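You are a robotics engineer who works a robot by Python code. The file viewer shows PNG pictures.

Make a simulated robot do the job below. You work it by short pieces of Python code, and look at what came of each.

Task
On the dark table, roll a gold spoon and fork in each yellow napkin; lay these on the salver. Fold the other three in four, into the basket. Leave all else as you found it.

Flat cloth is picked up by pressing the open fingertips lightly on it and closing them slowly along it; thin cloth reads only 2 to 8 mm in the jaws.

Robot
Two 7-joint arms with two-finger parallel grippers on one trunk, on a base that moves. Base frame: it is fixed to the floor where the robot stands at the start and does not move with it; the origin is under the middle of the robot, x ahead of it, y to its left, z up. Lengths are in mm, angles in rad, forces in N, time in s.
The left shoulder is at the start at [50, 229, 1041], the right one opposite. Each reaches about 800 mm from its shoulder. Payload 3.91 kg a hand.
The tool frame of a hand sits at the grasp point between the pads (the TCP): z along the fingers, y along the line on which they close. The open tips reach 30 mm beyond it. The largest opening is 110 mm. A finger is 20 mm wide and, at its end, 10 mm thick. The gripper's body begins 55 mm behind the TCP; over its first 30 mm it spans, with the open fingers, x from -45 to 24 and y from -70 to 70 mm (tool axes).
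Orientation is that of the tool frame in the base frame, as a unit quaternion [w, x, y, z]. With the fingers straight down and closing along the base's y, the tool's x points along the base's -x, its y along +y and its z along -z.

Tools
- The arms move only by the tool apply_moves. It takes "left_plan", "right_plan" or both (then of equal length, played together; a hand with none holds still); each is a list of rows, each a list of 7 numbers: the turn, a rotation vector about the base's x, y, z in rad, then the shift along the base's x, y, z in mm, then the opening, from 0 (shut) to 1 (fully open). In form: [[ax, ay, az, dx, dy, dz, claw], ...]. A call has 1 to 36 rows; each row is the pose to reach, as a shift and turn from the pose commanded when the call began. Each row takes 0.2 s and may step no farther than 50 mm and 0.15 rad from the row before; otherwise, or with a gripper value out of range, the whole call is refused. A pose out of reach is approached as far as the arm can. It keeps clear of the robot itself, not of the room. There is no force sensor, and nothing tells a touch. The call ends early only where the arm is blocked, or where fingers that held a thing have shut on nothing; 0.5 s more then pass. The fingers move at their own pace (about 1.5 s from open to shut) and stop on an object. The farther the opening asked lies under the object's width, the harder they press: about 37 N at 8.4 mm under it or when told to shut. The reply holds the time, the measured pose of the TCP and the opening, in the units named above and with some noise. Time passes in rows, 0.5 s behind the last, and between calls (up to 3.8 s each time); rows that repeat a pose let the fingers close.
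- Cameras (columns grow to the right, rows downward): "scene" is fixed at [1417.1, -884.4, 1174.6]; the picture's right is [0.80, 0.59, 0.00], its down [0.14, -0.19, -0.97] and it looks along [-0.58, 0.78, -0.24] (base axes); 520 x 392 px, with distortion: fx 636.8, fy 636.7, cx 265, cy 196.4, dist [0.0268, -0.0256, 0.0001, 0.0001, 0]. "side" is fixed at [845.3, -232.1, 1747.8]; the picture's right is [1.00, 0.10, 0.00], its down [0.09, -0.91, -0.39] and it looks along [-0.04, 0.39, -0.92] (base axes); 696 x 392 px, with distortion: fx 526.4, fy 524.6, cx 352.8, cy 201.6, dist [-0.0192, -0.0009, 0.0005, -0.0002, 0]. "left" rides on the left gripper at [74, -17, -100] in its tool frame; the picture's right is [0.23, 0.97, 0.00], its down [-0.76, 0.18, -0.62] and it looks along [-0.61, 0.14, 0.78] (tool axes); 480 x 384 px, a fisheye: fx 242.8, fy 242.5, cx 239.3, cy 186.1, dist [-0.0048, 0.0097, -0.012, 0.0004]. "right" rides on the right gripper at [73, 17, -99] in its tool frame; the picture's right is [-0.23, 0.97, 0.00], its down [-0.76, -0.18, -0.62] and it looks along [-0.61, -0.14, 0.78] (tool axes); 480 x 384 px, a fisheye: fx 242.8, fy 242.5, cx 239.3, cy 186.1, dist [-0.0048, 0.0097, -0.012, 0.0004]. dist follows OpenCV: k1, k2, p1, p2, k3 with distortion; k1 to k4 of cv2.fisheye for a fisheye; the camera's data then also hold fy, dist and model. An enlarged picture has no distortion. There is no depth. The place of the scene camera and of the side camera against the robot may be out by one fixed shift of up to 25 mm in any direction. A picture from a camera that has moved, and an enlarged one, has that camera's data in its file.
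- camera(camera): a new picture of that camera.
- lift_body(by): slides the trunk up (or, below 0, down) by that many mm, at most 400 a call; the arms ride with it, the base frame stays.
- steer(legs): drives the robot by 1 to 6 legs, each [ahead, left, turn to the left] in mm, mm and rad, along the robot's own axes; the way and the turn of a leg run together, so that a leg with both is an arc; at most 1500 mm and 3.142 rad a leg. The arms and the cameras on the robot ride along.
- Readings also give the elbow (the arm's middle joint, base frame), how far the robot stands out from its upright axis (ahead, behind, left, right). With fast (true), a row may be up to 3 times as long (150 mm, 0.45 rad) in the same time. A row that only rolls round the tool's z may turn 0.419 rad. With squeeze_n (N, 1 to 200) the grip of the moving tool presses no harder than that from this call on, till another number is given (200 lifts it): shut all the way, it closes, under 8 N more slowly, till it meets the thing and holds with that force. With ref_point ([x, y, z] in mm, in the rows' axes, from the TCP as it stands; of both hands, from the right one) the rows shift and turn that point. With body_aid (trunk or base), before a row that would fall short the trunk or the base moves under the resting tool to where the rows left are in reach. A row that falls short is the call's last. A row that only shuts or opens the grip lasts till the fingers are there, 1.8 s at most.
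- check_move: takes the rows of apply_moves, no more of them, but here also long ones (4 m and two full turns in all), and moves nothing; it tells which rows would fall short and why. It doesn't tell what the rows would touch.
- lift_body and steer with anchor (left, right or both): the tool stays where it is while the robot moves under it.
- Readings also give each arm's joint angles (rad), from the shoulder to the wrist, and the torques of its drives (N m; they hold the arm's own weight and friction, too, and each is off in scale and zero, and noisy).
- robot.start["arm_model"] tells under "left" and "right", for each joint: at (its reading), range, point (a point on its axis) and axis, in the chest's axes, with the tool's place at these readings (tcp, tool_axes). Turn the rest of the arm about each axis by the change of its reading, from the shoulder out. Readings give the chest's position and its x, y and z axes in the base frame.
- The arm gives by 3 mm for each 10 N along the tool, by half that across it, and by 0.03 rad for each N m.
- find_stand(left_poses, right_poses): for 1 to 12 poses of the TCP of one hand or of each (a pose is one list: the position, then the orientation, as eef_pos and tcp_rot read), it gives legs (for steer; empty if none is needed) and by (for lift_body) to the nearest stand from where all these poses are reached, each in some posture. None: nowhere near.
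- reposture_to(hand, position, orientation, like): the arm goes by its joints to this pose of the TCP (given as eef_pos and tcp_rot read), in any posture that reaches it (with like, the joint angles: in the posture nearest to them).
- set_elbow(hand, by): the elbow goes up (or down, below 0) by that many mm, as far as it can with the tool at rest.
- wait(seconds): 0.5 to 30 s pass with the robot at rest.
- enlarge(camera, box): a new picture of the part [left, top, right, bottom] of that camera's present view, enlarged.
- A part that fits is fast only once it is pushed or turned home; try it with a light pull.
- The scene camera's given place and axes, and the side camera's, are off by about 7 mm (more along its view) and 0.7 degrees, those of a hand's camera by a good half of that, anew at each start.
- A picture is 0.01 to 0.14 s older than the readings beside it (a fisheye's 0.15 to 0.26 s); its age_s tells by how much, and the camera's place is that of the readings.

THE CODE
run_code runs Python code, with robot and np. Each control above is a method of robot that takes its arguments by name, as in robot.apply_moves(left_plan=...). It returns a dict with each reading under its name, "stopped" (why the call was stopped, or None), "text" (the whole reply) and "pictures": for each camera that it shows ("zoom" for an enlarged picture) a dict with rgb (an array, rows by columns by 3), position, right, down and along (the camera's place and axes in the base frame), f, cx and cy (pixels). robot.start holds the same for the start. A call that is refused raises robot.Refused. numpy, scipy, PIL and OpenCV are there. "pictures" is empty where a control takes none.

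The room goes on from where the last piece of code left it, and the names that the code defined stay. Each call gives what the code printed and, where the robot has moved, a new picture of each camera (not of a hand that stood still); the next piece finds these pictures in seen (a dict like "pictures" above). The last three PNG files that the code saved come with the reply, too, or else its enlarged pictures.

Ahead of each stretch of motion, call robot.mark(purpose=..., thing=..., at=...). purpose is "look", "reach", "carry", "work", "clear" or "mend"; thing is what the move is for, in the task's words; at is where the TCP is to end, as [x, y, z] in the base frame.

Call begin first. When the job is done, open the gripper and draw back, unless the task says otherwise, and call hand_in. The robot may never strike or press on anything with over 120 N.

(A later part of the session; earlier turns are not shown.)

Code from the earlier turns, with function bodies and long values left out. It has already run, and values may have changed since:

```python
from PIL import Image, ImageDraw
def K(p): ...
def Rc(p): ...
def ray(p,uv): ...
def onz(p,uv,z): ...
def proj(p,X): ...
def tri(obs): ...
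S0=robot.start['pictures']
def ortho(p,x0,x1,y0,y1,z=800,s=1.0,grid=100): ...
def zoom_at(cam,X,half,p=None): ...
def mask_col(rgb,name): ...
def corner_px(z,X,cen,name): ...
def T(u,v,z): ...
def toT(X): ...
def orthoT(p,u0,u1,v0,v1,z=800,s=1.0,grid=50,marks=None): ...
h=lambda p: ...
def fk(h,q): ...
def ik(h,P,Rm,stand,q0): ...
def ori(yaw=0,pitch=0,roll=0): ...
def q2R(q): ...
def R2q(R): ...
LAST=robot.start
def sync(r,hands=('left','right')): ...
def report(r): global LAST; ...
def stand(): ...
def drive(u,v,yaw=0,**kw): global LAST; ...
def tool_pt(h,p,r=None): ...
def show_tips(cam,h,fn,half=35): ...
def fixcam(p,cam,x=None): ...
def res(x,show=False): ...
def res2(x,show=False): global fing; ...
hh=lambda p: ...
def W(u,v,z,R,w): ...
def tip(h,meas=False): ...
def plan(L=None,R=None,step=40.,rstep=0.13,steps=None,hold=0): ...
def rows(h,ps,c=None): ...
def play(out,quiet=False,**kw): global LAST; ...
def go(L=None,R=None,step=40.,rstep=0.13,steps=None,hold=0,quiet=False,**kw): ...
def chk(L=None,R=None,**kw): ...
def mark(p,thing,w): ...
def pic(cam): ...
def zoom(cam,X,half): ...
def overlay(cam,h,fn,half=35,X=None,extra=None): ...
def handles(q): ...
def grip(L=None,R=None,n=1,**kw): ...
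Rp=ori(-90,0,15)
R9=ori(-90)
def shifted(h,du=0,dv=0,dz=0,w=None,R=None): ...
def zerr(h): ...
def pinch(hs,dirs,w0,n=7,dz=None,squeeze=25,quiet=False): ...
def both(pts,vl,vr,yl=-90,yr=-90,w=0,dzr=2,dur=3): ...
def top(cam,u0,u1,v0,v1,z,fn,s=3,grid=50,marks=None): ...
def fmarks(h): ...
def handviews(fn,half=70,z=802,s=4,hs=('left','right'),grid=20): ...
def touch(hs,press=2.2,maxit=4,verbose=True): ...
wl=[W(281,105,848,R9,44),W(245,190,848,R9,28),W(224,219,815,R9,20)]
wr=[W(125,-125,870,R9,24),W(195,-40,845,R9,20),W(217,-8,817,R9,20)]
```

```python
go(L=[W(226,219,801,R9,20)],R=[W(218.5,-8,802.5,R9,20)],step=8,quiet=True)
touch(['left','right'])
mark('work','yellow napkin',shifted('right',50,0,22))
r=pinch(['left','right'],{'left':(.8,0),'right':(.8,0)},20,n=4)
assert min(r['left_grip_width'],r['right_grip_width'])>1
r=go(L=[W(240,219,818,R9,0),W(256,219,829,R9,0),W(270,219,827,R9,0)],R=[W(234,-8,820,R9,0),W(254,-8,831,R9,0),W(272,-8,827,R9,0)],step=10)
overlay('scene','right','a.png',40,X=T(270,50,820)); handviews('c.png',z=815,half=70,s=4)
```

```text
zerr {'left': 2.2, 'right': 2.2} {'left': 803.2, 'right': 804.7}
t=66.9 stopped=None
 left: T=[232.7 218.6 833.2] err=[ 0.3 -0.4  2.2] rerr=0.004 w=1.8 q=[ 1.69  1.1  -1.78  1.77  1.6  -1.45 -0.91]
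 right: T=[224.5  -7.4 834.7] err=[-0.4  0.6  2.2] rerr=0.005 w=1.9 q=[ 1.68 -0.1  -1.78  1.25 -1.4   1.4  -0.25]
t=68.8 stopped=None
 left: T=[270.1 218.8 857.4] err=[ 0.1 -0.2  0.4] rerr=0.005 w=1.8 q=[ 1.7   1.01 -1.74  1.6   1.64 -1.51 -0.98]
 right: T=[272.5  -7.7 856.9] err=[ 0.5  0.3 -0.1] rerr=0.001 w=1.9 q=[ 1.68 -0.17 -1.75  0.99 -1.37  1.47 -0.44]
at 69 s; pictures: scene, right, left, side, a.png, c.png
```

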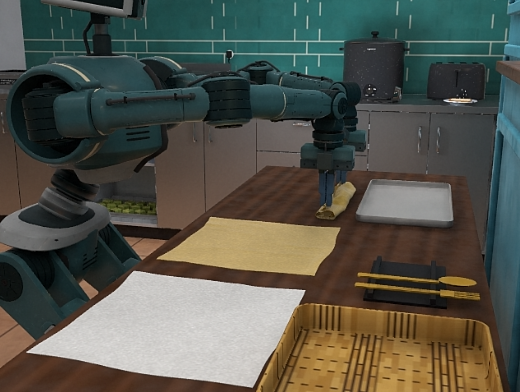

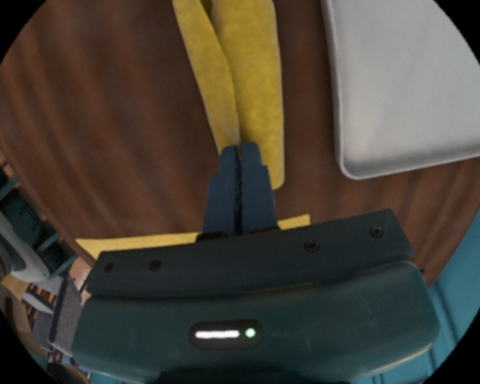

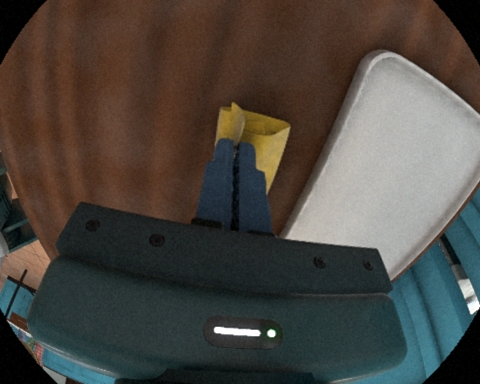

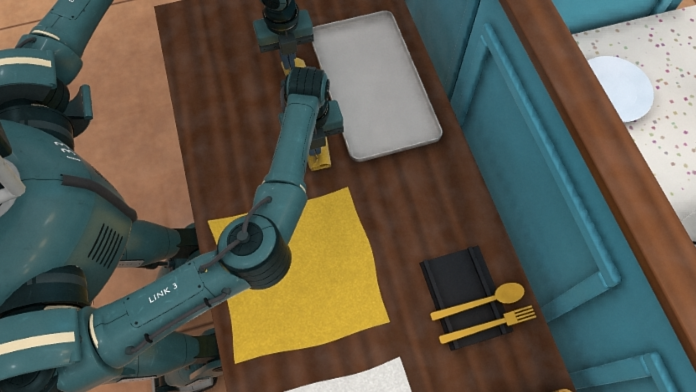

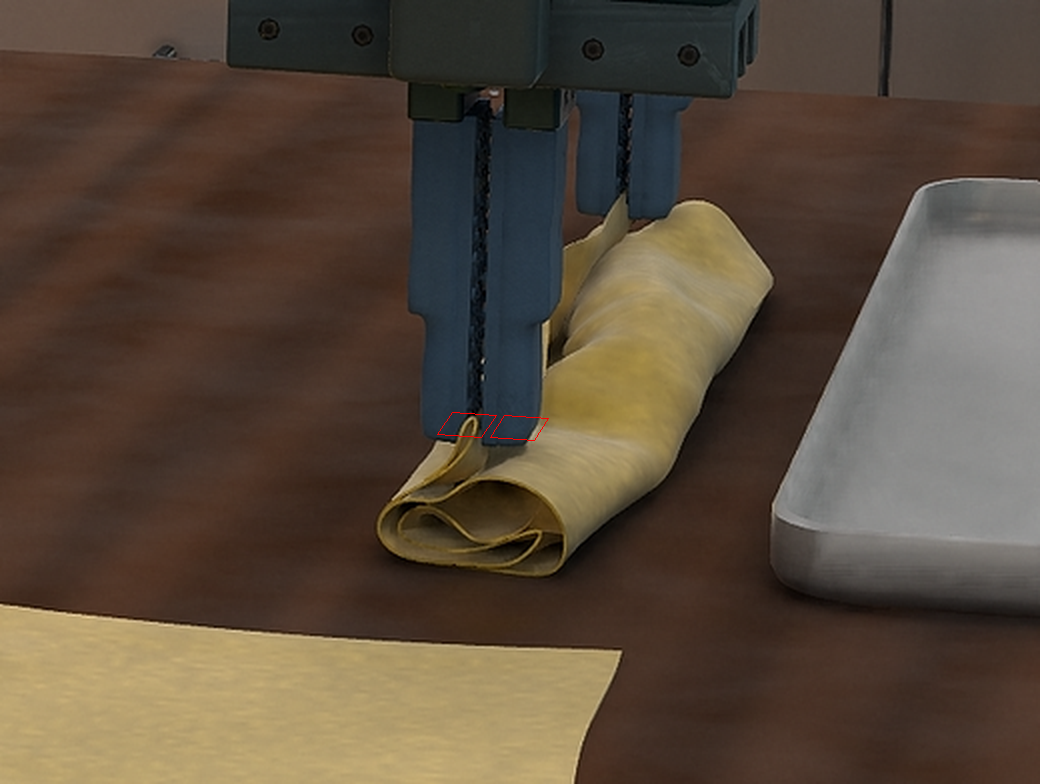

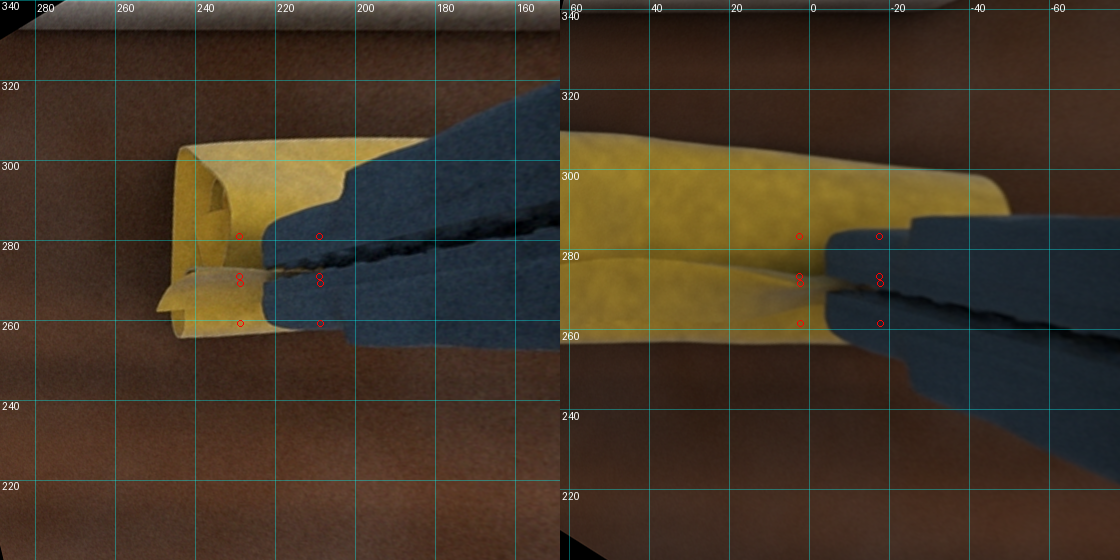

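```python
go(L=[W(278,219,818,ori(-90,8),0)],R=[W(279,-8,819,ori(-90,8),0)],step=8,quiet=True)
mark('clear','yellow napkin',shifted('right',25,0,30))
go(L=[W(280,219,825,ori(-90,22),20),W(304,219,826,ori(-90,22),20),W(308,219,850,ori(-90,22),20)],R=[W(281,-8,825,ori(-90,22),20),W(305,-8,826,ori(-90,22),20),W(309,-8,852,ori(-90,22),20)],steps=[6,8,15])
overlay('scene','right','a.png',40,X=T(270,50,820)); top('side',180,380,-70,270,815,'b.png'); handviews('c.png',z=815,half=70,s=4)
```

```text
t=72.7 stopped=None
 left: T=[297.1 219.2 877.6] err=[ 0.3  0.2 -0.2] rerr=0.006 w=19.7 q=[ 1.71  1.13 -1.71  1.8   1.38 -1.25 -0.85]
 right: T=[296.9  -7.9 879.4] err=[-0.9  0.1 -0.4] rerr=0.001 w=20.3 q=[ 1.8  -0.11 -1.84  1.25 -1.64  1.28 -0.18]
at 73 s; pictures: scene, right, left, side, a.png, b.png, c.png
```

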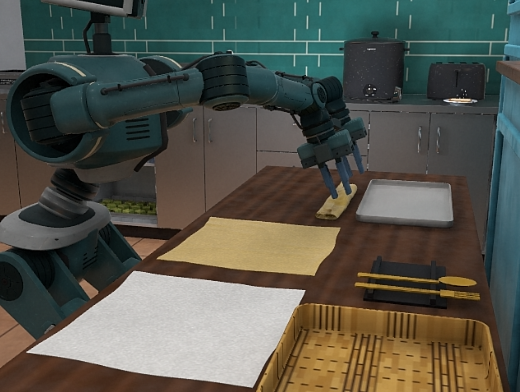

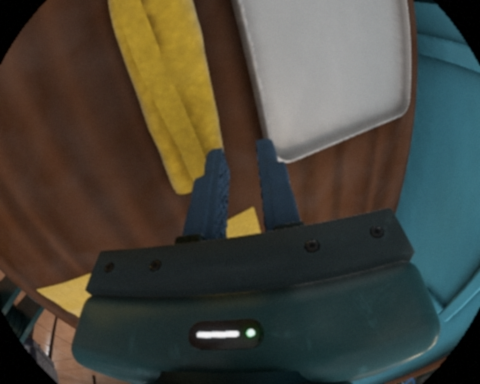

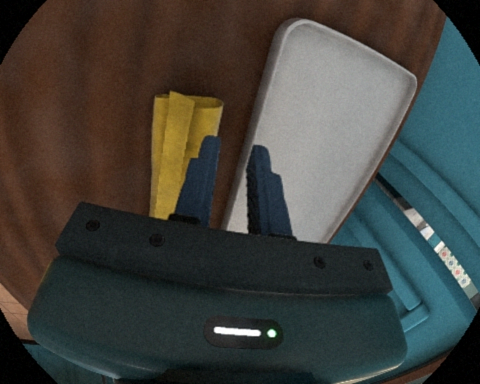

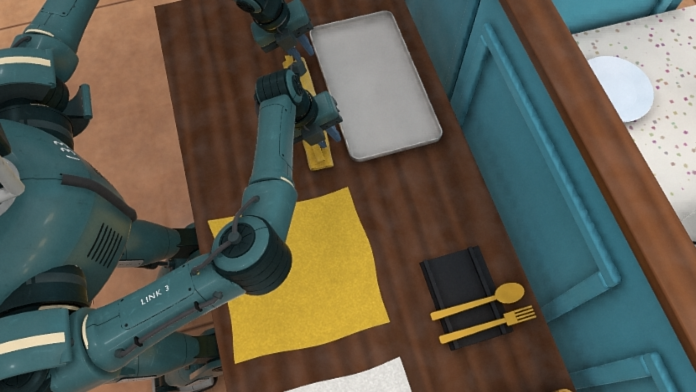

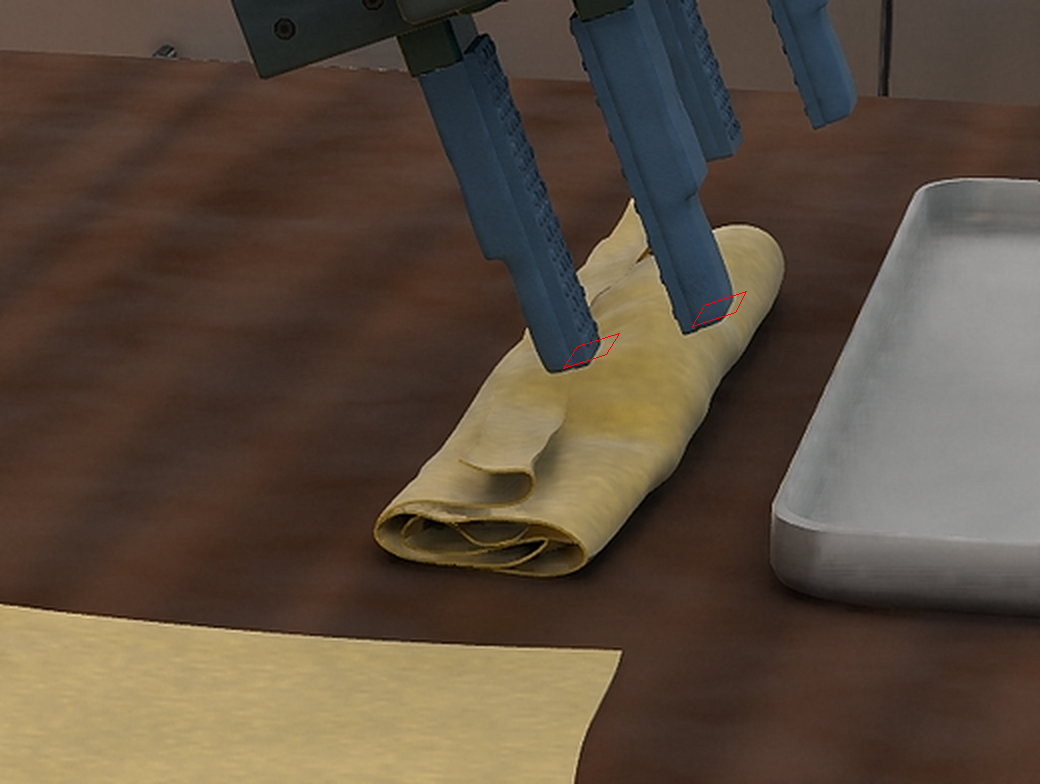

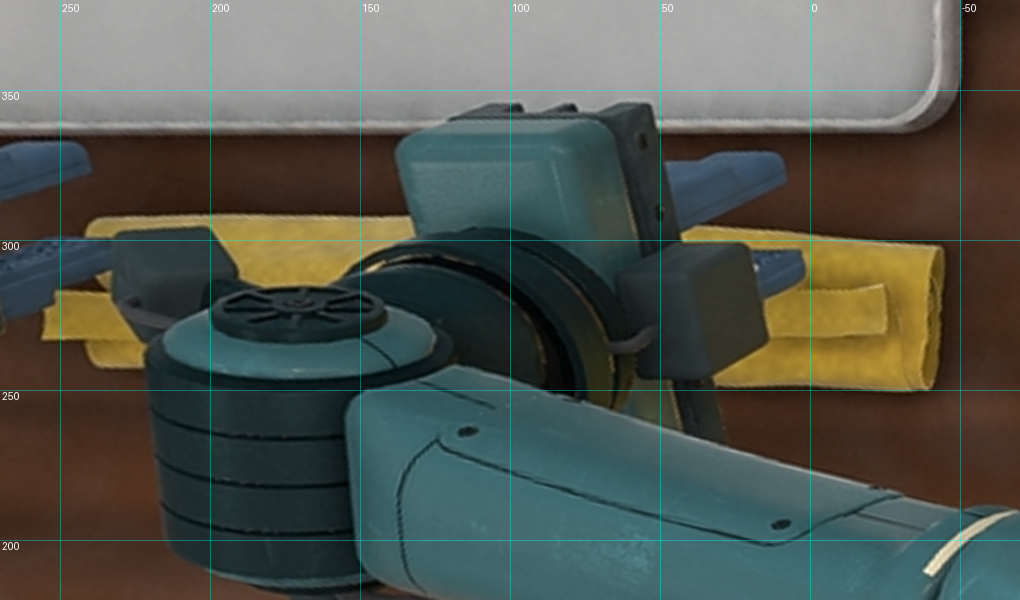

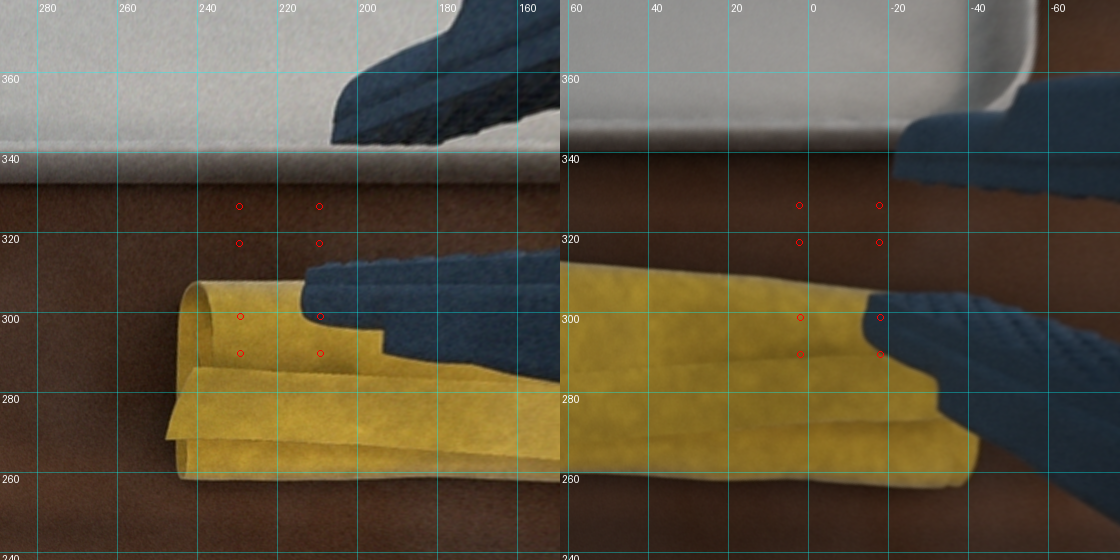

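```python
wl=[W(290,150,860,ori(-90,8),60),W(281,104,840,R9,68),W(280,103,804.5,R9,68)]
wr=[W(370,-200,885,ori(-135,15,0),28),W(440,-370,865,ori(180,15),32),W(457,-393,845,ori(180,15),32)]
mark('reach','yellow napkin',wl[-1])
r=go(L=wl,R=wr,steps=[38,38,14])
overlay('scene','left','a.png',40,X=T(270,80,820)); top('side',180,560,-70,340,815,'b.png',s=2.2)
```

```text
t=76.3 stopped=None
 left: T=[280.5 103.1 835. ] err=[0.5 0.1 0.5] rerr=0.006 w=69.1 q=[ 1.67  0.75 -1.77  1.61  1.64 -1.44 -0.72]
 right: T=[ 448.5 -392.6  874.2] err=[-0.7  0.4  0.2] rerr=0.005 w=32.3 q=[ 1.7   0.48 -1.84  0.83 -1.42  1.25  0.33]
at 76 s; pictures: scene, right, left, side, a.png, b.png
```

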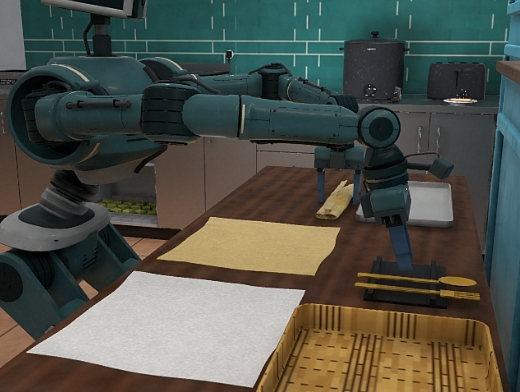

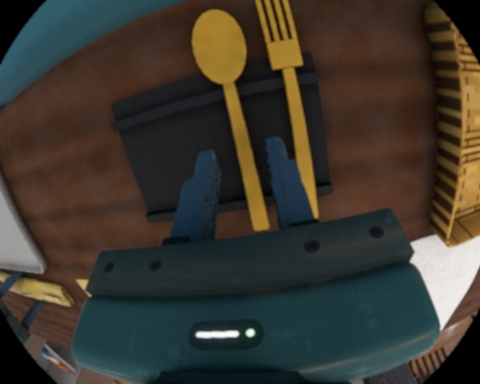

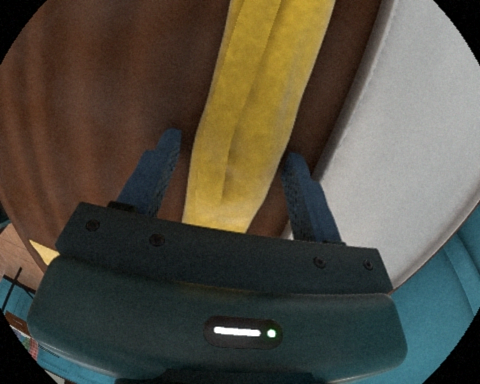

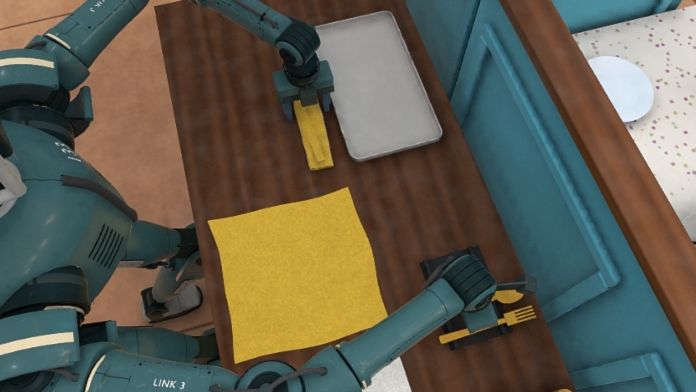

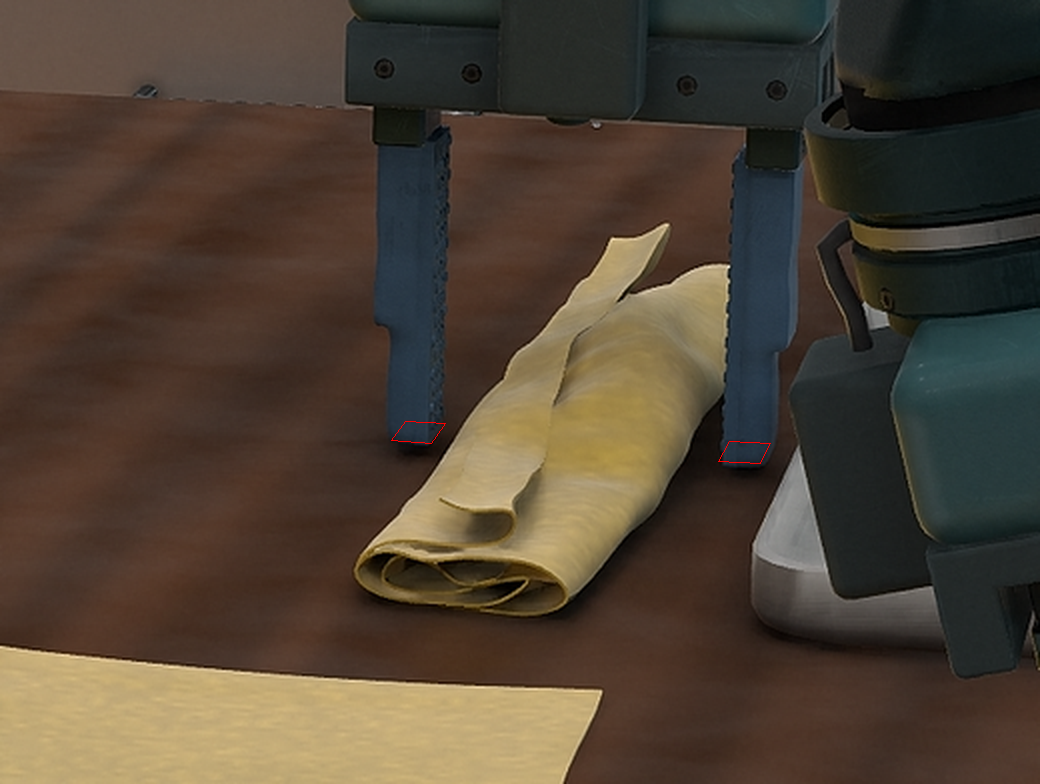

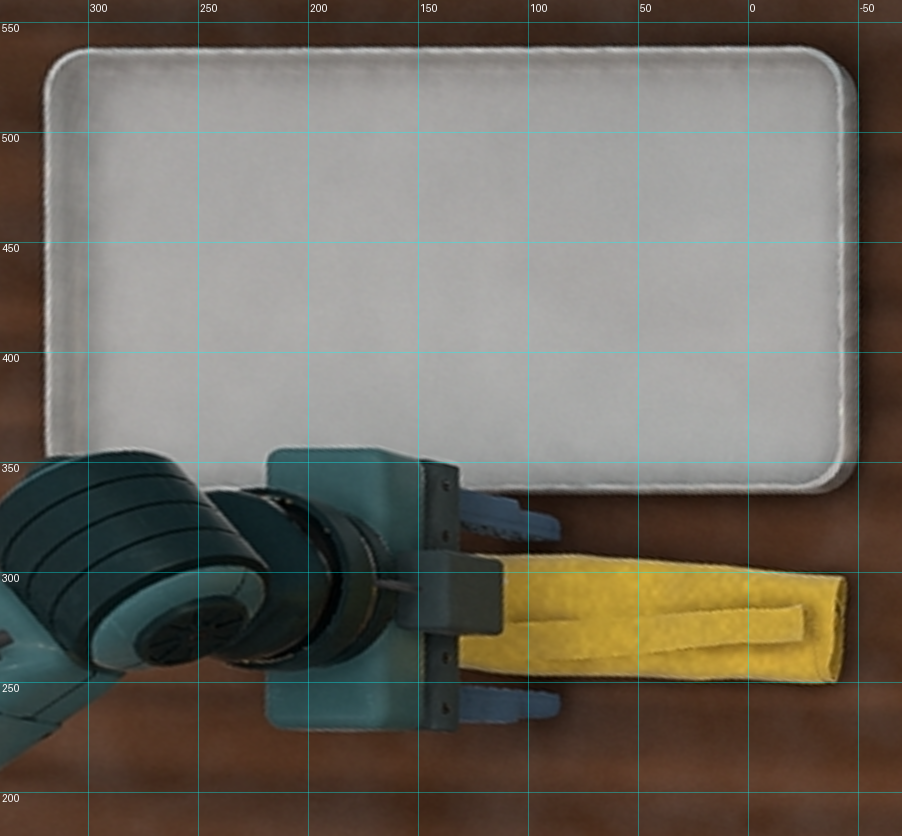

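```python
c=W(281,103,804,R9,68)
r=play({'left':[[c[0],c[1],w] for w in(58,48,38,28,18,8,0,0)]},squeeze_n=12,quiet=True); print(r['left_grip_width'])
assert r['left_grip_width']>8
wl=[W(284,104,835,R9,0),W(370,122,862,ori(-90,9),0),W(462,138,842,ori(-90,17),0),W(472,139,818,ori(-90,17),0)]
chk(L=wl)
mark('carry','rolled yellow napkin',wl[-1])
r=go(L=wl,steps=[14,25,25,12])
overlay('scene','left','a.png',50,X=T(450,80,830)); top('side',280,560,-70,340,825,'b.png',s=2.2)
```

```text
14.4
7 rows: every row is in reach
t=84.0 stopped=None
 left: T=[463.9 139.  847.1] err=[0.6 0.  0.4] rerr=0.002 w=14.2 q=[ 1.59  0.42 -1.68  0.77  1.55 -1.24 -1.19]
 right: T=[ 448.7 -392.6  874. ] err=[-0.5  0.4  0. ] rerr=0.005 w=32.3 q=[ 1.7   0.48 -1.84  0.83 -1.42  1.25  0.34]
at 84 s; pictures: scene, left, side, a.png, b.png
```

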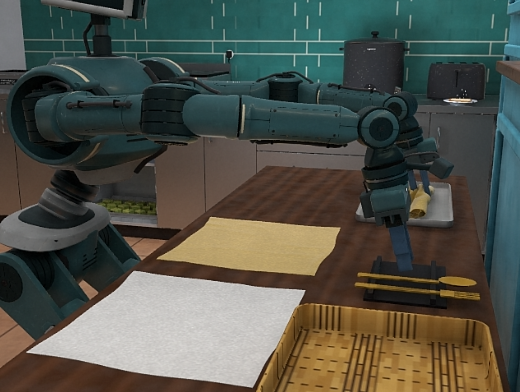

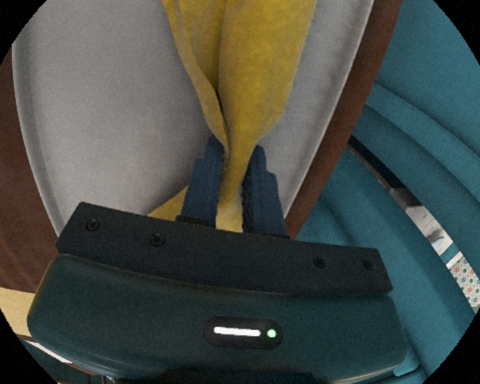

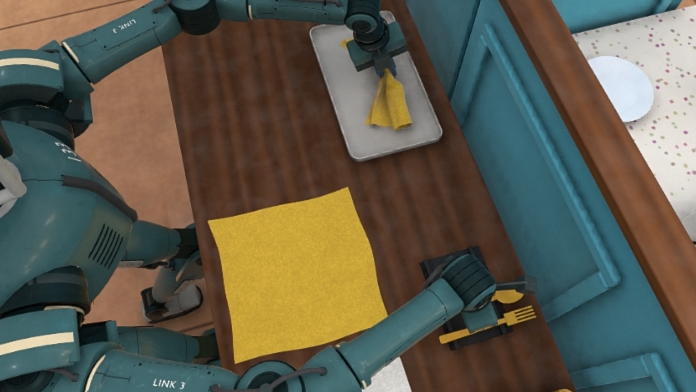

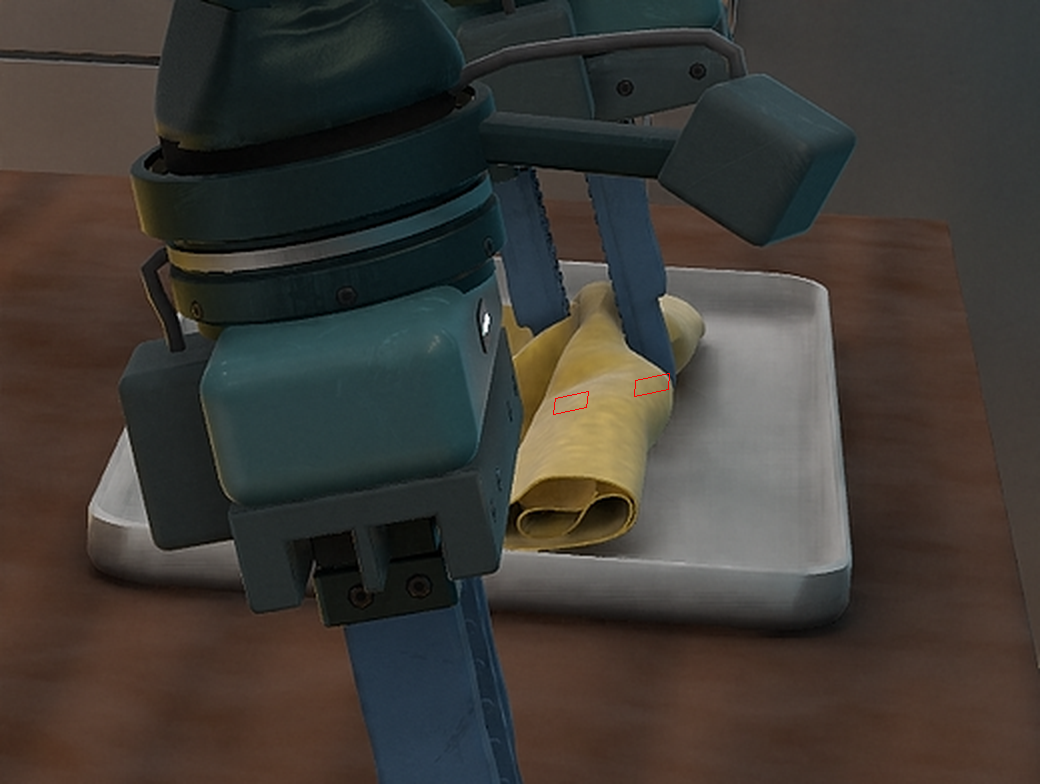

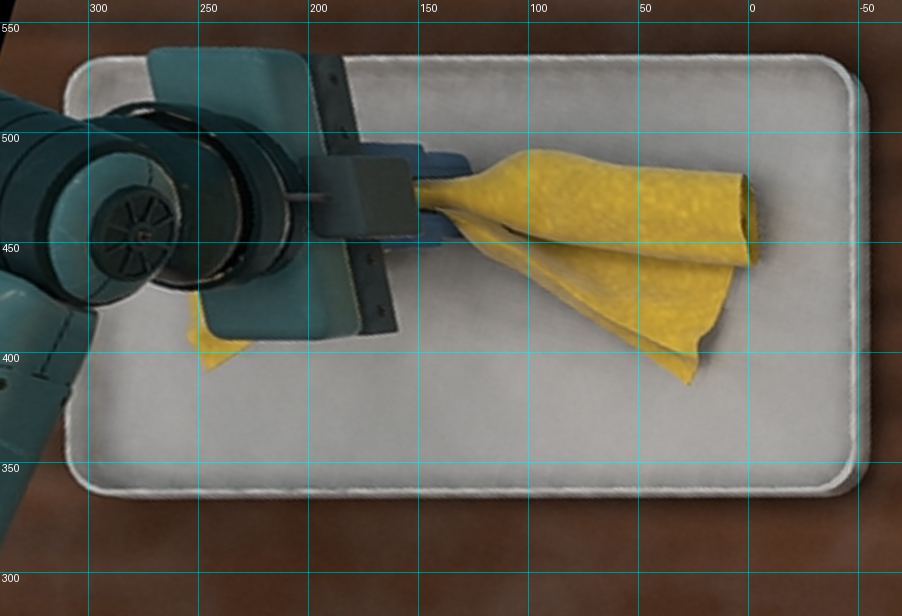

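```python
z=fixcam(robot.enlarge(camera='scene',box=[0,150,200,345])['pictures']['zoom'],'scene')
im=Image.fromarray(z['rgb']).resize((z['rgb'].shape[1]*2,z['rgb'].shape[0]*2),Image.LANCZOS); d=ImageDraw.Draw(im)
for v,c in((-104,(255,0,0)),(-104+125,(0,255,0))):
    for u in(-150,-100,-50,0):
        P=(proj(z,[T(u,v,650),T(u,v,900)])+.5)*2; d.line([tuple(x) for x in P],fill=c); d.text(tuple(P[1]),str(u),fill=c)
    for zz_ in(700,750,800):
        P=(proj(z,[T(-200,v,zz_),T(0,v,zz_)])+.5)*2; d.line([tuple(x) for x in P],fill=c); d.text(tuple(P[1]),str(zz_),fill=c)
im.save('a.png')
for st in[(-223,-104,1041),(-200,60,1041),(-175,60,1041),(-175,130,1041)]:
    print(st)
    for n,h,P,R in [('R',"right",T(425,25,833),ori(-90)),('R15',"right",T(425,25,833),ori(-90,0,15)),('Rover','right',T(480,25,850),ori(-90,12)),('L','left',T(425,255,833),ori(-90))]:
        print('  ',n,*ik(h,P,R.as_matrix(),st,np.array(LAST[h+'_joint angles'])))
```

```text
(-223, -104, 1041)
   R [ 1.53 -0.35 -1.57  0.35 -1.61  1.32 -0.87] 65.7042110844742
   R15 [ 1.52 -0.35 -1.57  0.25 -1.39  1.23 -0.99] 46.539547937358584
   Rover [ 1.54 -0.35 -1.57  0.32 -1.74  1.14 -0.87] 76.11703158881166
   L [ 1.54  0.28 -1.62  0.13  1.62 -1.54 -1.72] 0.7704179312748233
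(-200, 60, 1041)
   R [ 1.58 -0.15 -1.78  0.37 -1.37  1.5  -1.06] 0.014862042433760337
   R15 [ 1.55  0.06 -1.65  0.62 -1.29  1.37 -1.04] 0.005915026223729642
   Rover [ 1.58 -0.25 -1.79  0.13 -1.43  1.33 -1.18] 7.548536777780326
   L [ 1.58  0.34 -1.69  0.81  1.66 -1.5  -1.1 ] 0.000357318186054593
(-175, 60, 1041)
   R [ 1.62  0.01 -1.78  0.74 -1.38  1.46 -0.86] 0.004138499547339905
   R15 [ 1.57  0.17 -1.67  0.88 -1.31  1.33 -0.9 ] 0.0031465537555699606
   Rover [ 1.63 -0.07 -1.82  0.55 -1.45  1.32 -0.95] 0.006885791750730425
   L [ 1.6   0.44 -1.71  1.02  1.66 -1.48 -0.99] 0.0007958983722549862
(-175, 130, 1041)
   R [ 1.64  0.22 -1.8   0.92 -1.39  1.44 -0.89] 0.00277372113145889
   R15 [ 1.57  0.35 -1.67  0.99 -1.3   1.34 -0.97] 0.0027033321112356315
   Rover [ 1.66  0.16 -1.82  0.78 -1.46  1.29 -0.94] 0.003669548944269146
   L [ 1.6   0.28 -1.7   0.96  1.66 -1.49 -0.9 ] 0.000722287135698007
at 84 s; pictures: a.png
```

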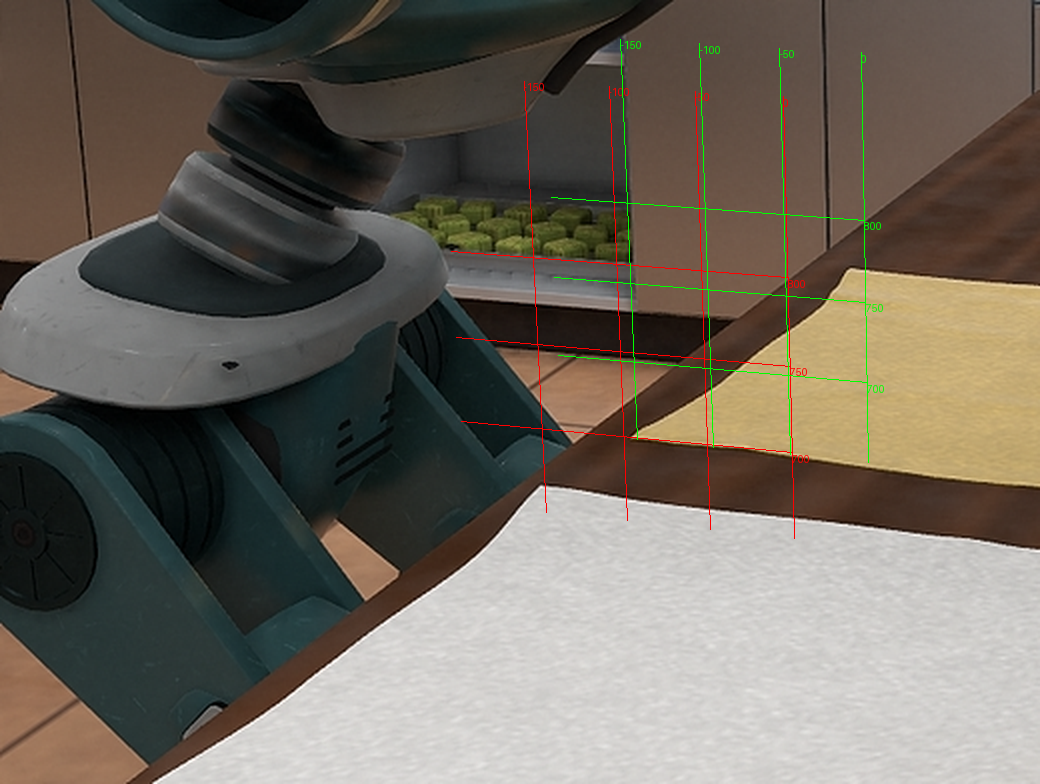

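```python
lf0=fixcam(S0['left'],'left'); rt0=fixcam(S0['right'],'right')
t3=lambda p:(np.array(p)+.5)/3-.5
print('left cam', toT(onz(lf0,t3((997,112)),15)), toT(onz(lf0,t3((1055,135)),20)), toT(onz(lf0,t3((148,304)),15)), toT(onz(lf0,t3((85,352)),20)))
for p in[(1192,57),(1272,80),(1270,298),(620,643)]: print('right cam',p,toT(onz(rt0,t3(p),15)))
for z_ in(15,200,400,600): print(z_,toT(onz(rt0,t3((1326,300)),z_)),toT(onz(rt0,t3((590,690)),z_)),toT(onz(rt0,t3((492,605)),z_)))
print(toT(tri([(lf0,t3((997,112))),(rt0,t3((1192,57)))])[0]))
```

```text
left cam [ 42.97 449.35  15.  ] [ 76.94 540.54  20.  ] [   46.73 -1045.9     15.  ] [   76.75 -1286.55    20.  ]
right cam (1192, 57) [ 39.12 447.98  15.  ]
right cam (1272, 80) [130.69 604.58  15.  ]
right cam (1270, 298) [523.38 456.73  15.  ]
right cam (620, 643) [  525.11 -1058.51    15.  ]
15 [593.32 603.64  15.  ] [  606.61 -1219.41    15.  ] [  283.7  -1217.53    15.  ]
200 [447.85 461.65 200.  ] [  458.92 -1056.3    200.  ] [  190.05 -1054.73   200.  ]
400 [290.59 308.13 400.  ] [ 299.25 -879.96  400.  ] [  88.8  -878.74  400.  ]
600 [133.32 154.62 600.  ] [ 139.58 -703.63  600.  ] [ -12.44 -702.74  600.  ]
[ 42.96 453.84   4.43]
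at 84 s; pictures: none, as the robot has not moved
```

```python
Rs=ori(-90,20)
g=W(488,139,811,Rs,0); mark('carry','rolled yellow napkin',g)
r=go(L=[g],step=8,quiet=True); print(zerr('left'))
mark('clear','rolled yellow napkin',shifted('left',-20,0,50))
go(L=[W(487,139,816,ori(-90,18),36)],steps=[10],hold=1,quiet=True)
wl=[W(473,139,860,ori(-90,18),38),W(380,60,900,ori(-90,5),24)]
wr=[W(461,-393,830,ori(180,15),32),W(462,-393,818.5,ori(180,15),32)]
mark('reach','gold spoon',wr[-1])
go(L=wl,R=wr,steps=[18,35])
top('side',330,560,-70,340,815,'b.png',s=2.6); overlay('right','right','a.png',80)
```

```text
1.2092213764227608
t=88.3 stopped=None
 left: T=[377.7  59.8 930.2] err=[ 0.3 -0.2  0.3] rerr=0.004 w=26.6 q=[ 1.77  0.43 -1.68  1.1   1.69 -1.56 -0.9 ]
 right: T=[ 453.4 -392.6  847.3] err=[-0.8  0.4 -0.2] rerr=0.002 w=32.3 q=[ 1.65  0.46 -1.84  0.78 -1.43  1.21  0.32]
at 88 s; pictures: scene, right, left, side, b.png, a.png
```

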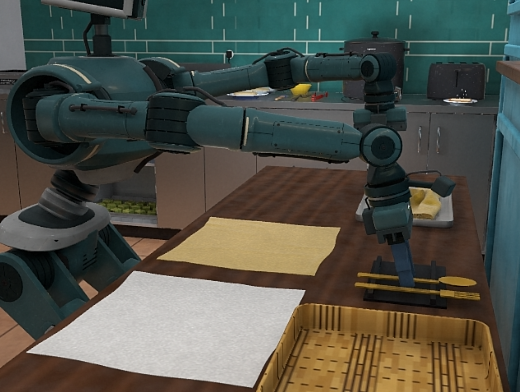

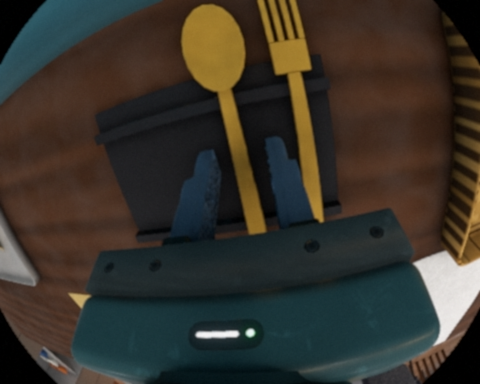

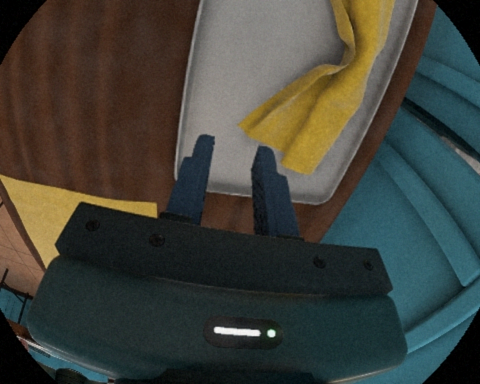

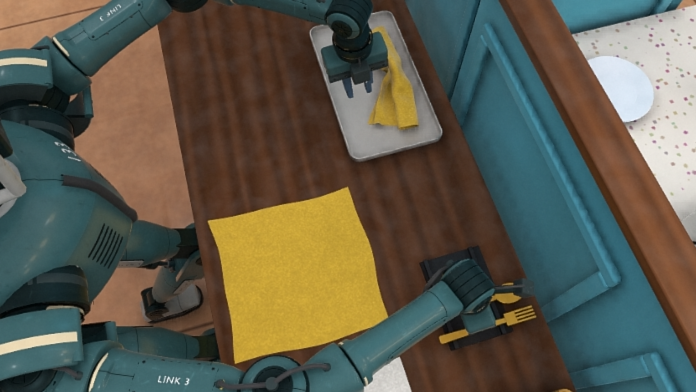

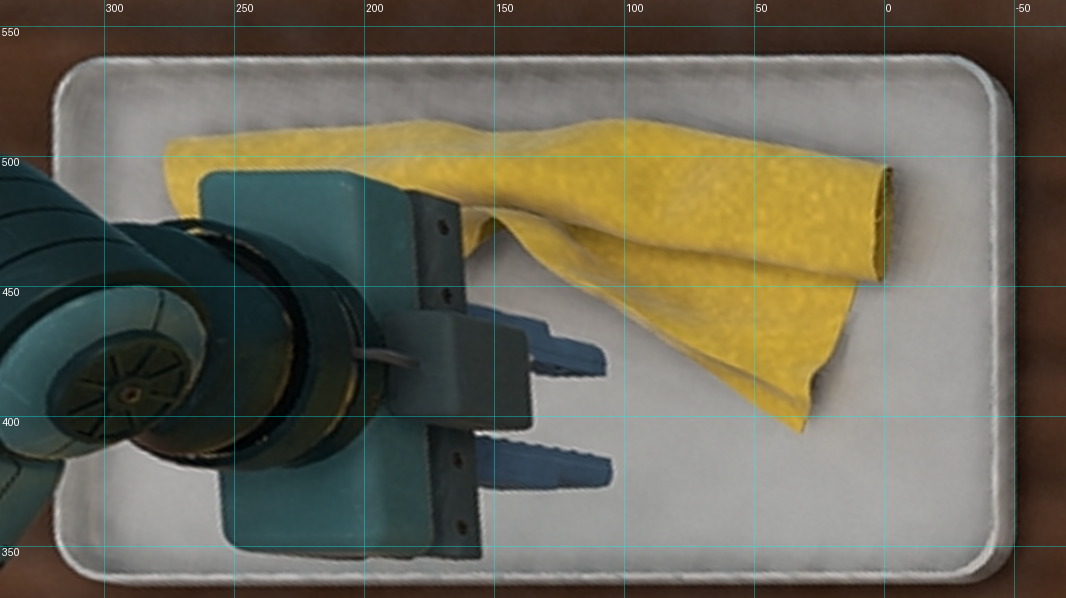

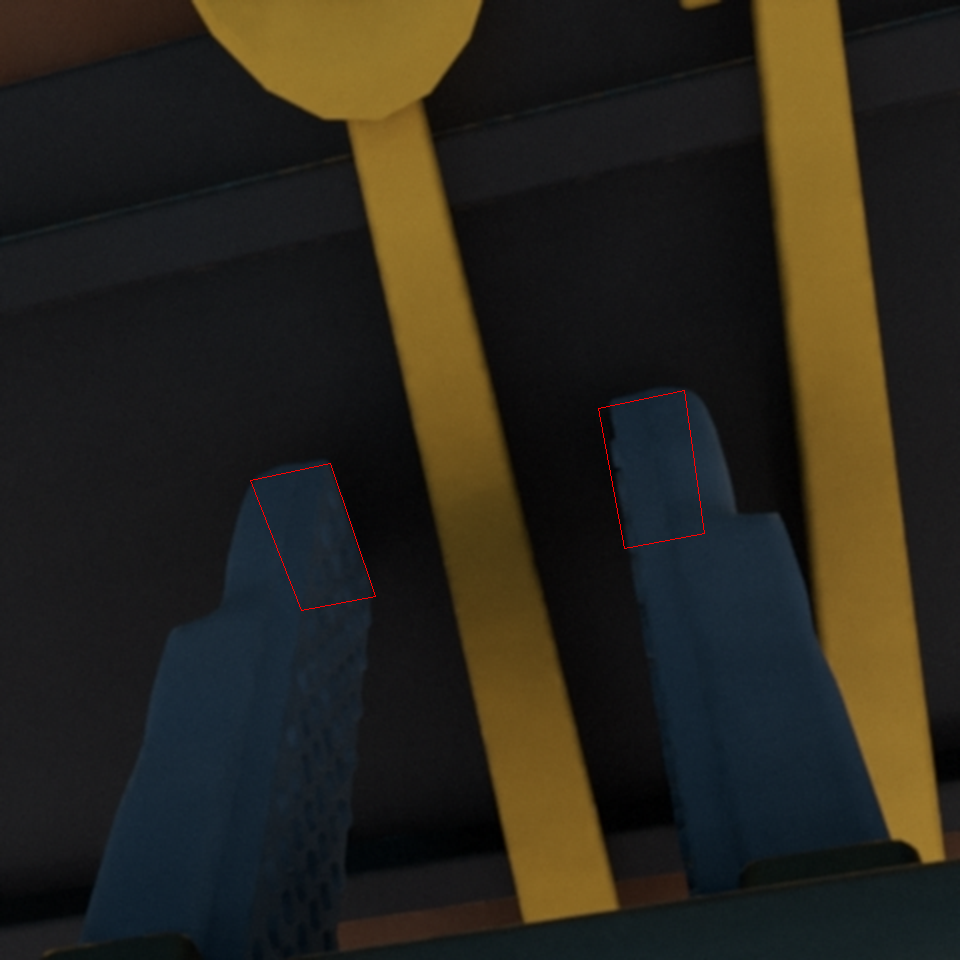

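```python
r=grip(R=0,squeeze_n=20,quiet=True); print(r['right_grip_width']); assert 6<r['right_grip_width']<13
wp=[W(456,-391,850,ori(180,15),0),W(345,-320,868,ori(-135,10.5,10.5),0),W(240,-247,840,Rp,0),W(236,-243,808.5,Rp,0)]
mark('carry','gold spoon',wp[-1])
r=go(R=wp,steps=[20,40,40,12],quiet=True); print(zerr('right'))
overlay('scene','right','a.png',35)
mark('clear','gold spoon',wp[-1])
grip(R=24,quiet=True)
wp=[W(238,-246,840,Rp,26),W(345,-340,868,ori(-135,10.5,10.5),30),W(456,-435,850,ori(180,15),32),W(462,-436.5,818.5,ori(180,15),32)]
mark('reach','gold fork',wp[-1])
go(R=wp,steps=[20,42,42,15])
overlay('right','right','b.png',80); top('side',0,350,-400,-60,804,'c.png',s=2.5)
```

```text
9.4
-0.47777478867203627
t=98.1 stopped=None
 left: T=[377.7  60.  929.7] err=[ 0.3  0.  -0.2] rerr=0.006 w=23.5 q=[ 1.77  0.43 -1.68  1.1   1.69 -1.56 -0.9 ]
 right: T=[ 453.5 -436.3  847.2] err=[-0.7  0.2 -0.3] rerr=0.007 w=30.4 q=[ 1.64  0.5  -1.81  0.7  -1.42  1.23  0.2 ]
at 98 s; pictures: scene, right, left, side, a.png, b.png, c.png
```

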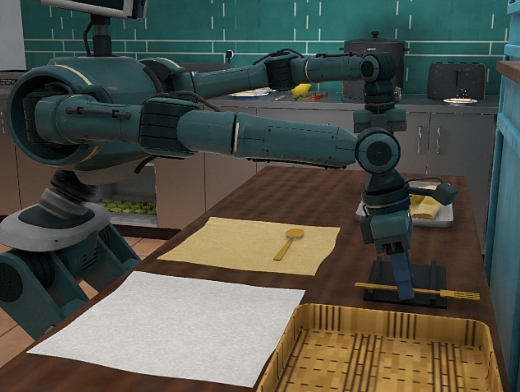

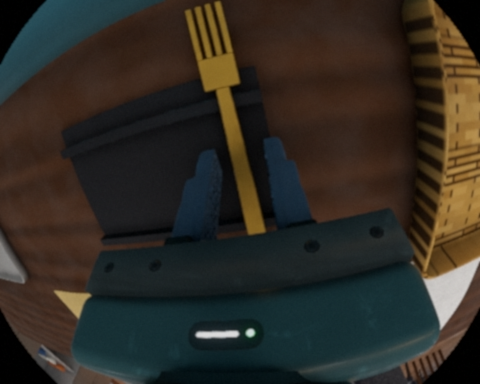

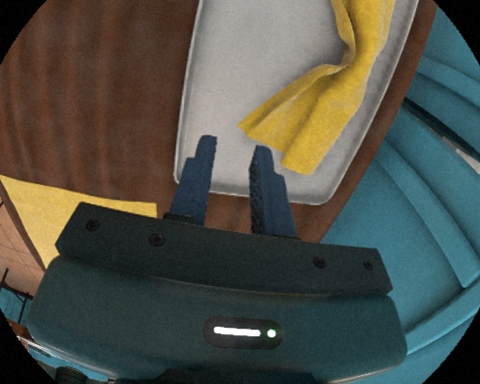

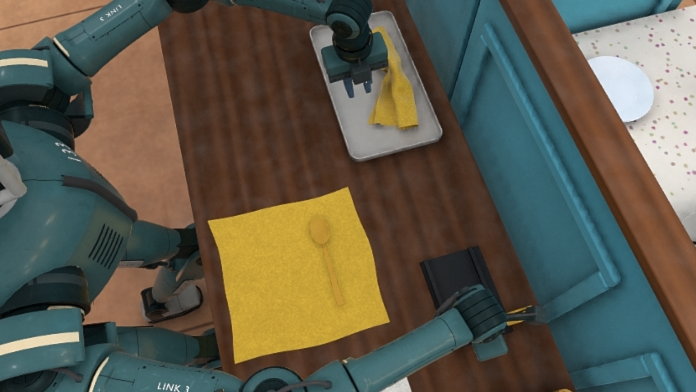

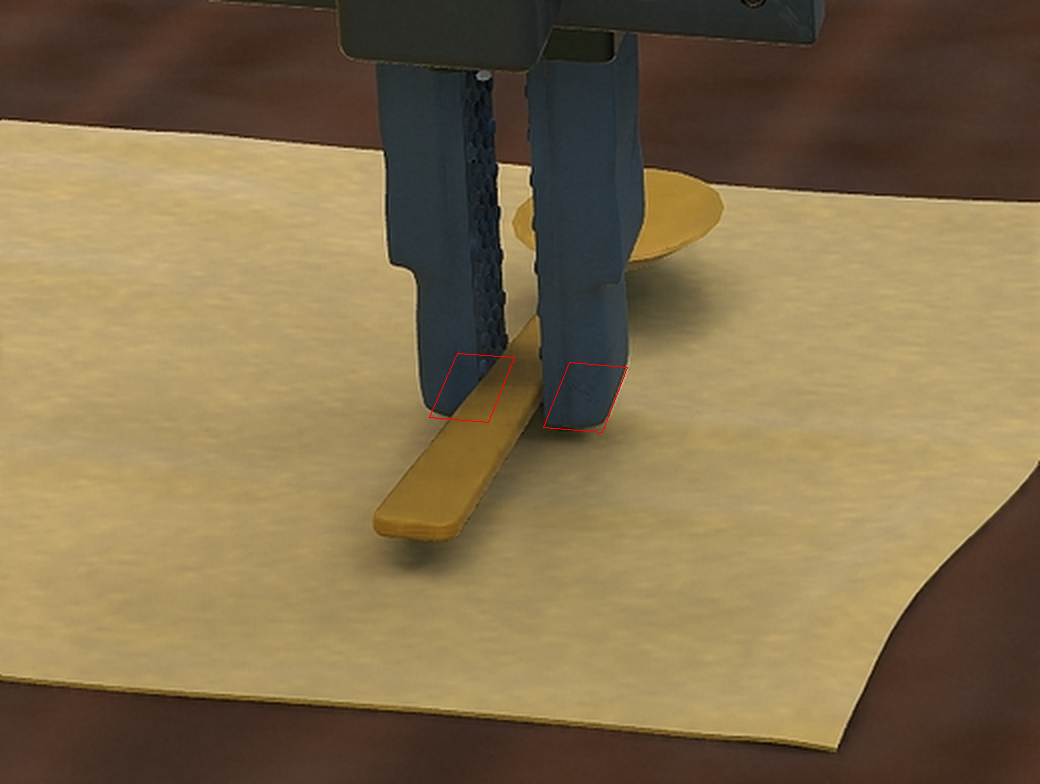

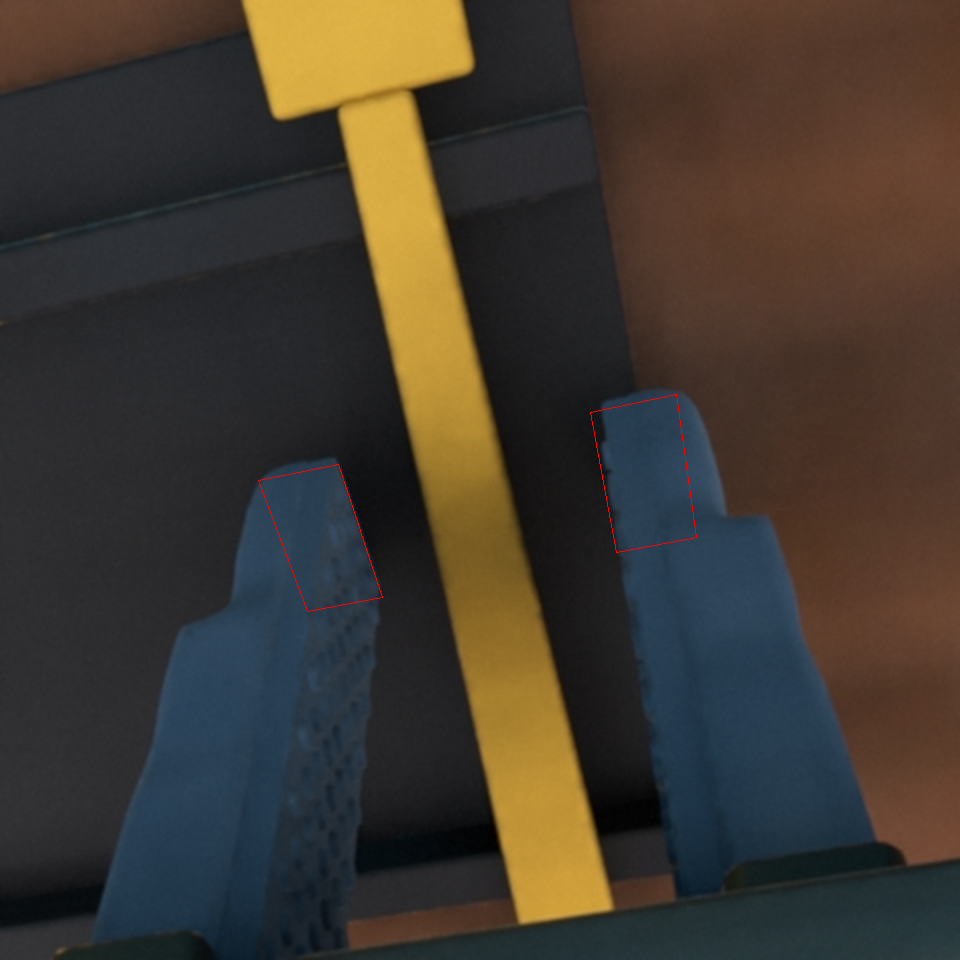

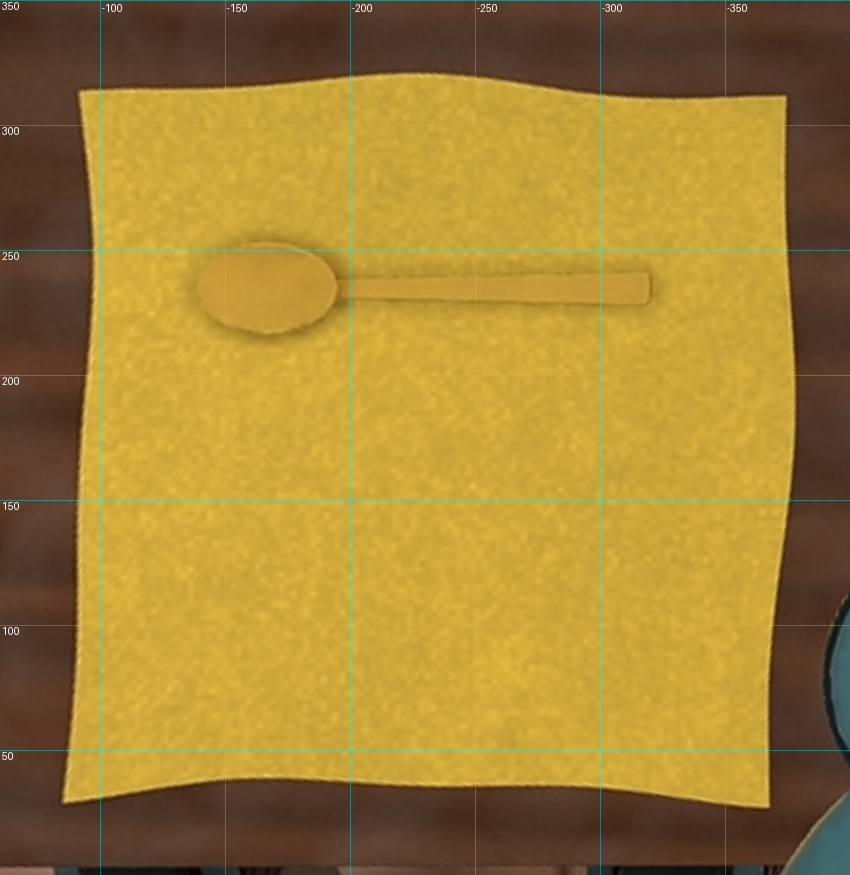

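```python
r=grip(R=0,squeeze_n=20,quiet=True); print(r['right_grip_width']); assert 6<r['right_grip_width']<13
wp=[W(456,-434,850,ori(180,15),0),W(345,-340,868,ori(-135,10.5,10.5),0),W(240,-248,842,Rp,0),W(236,-245,812,Rp,0)]
mark('carry','gold fork',wp[-1])
r=go(R=wp,steps=[20,40,40,12],quiet=True); print(zerr('right'))
overlay('scene','right','a.png',30)
```

```text
9.4
-0.2777747886719908
at 103 s; pictures: scene, right, side, a.png
```

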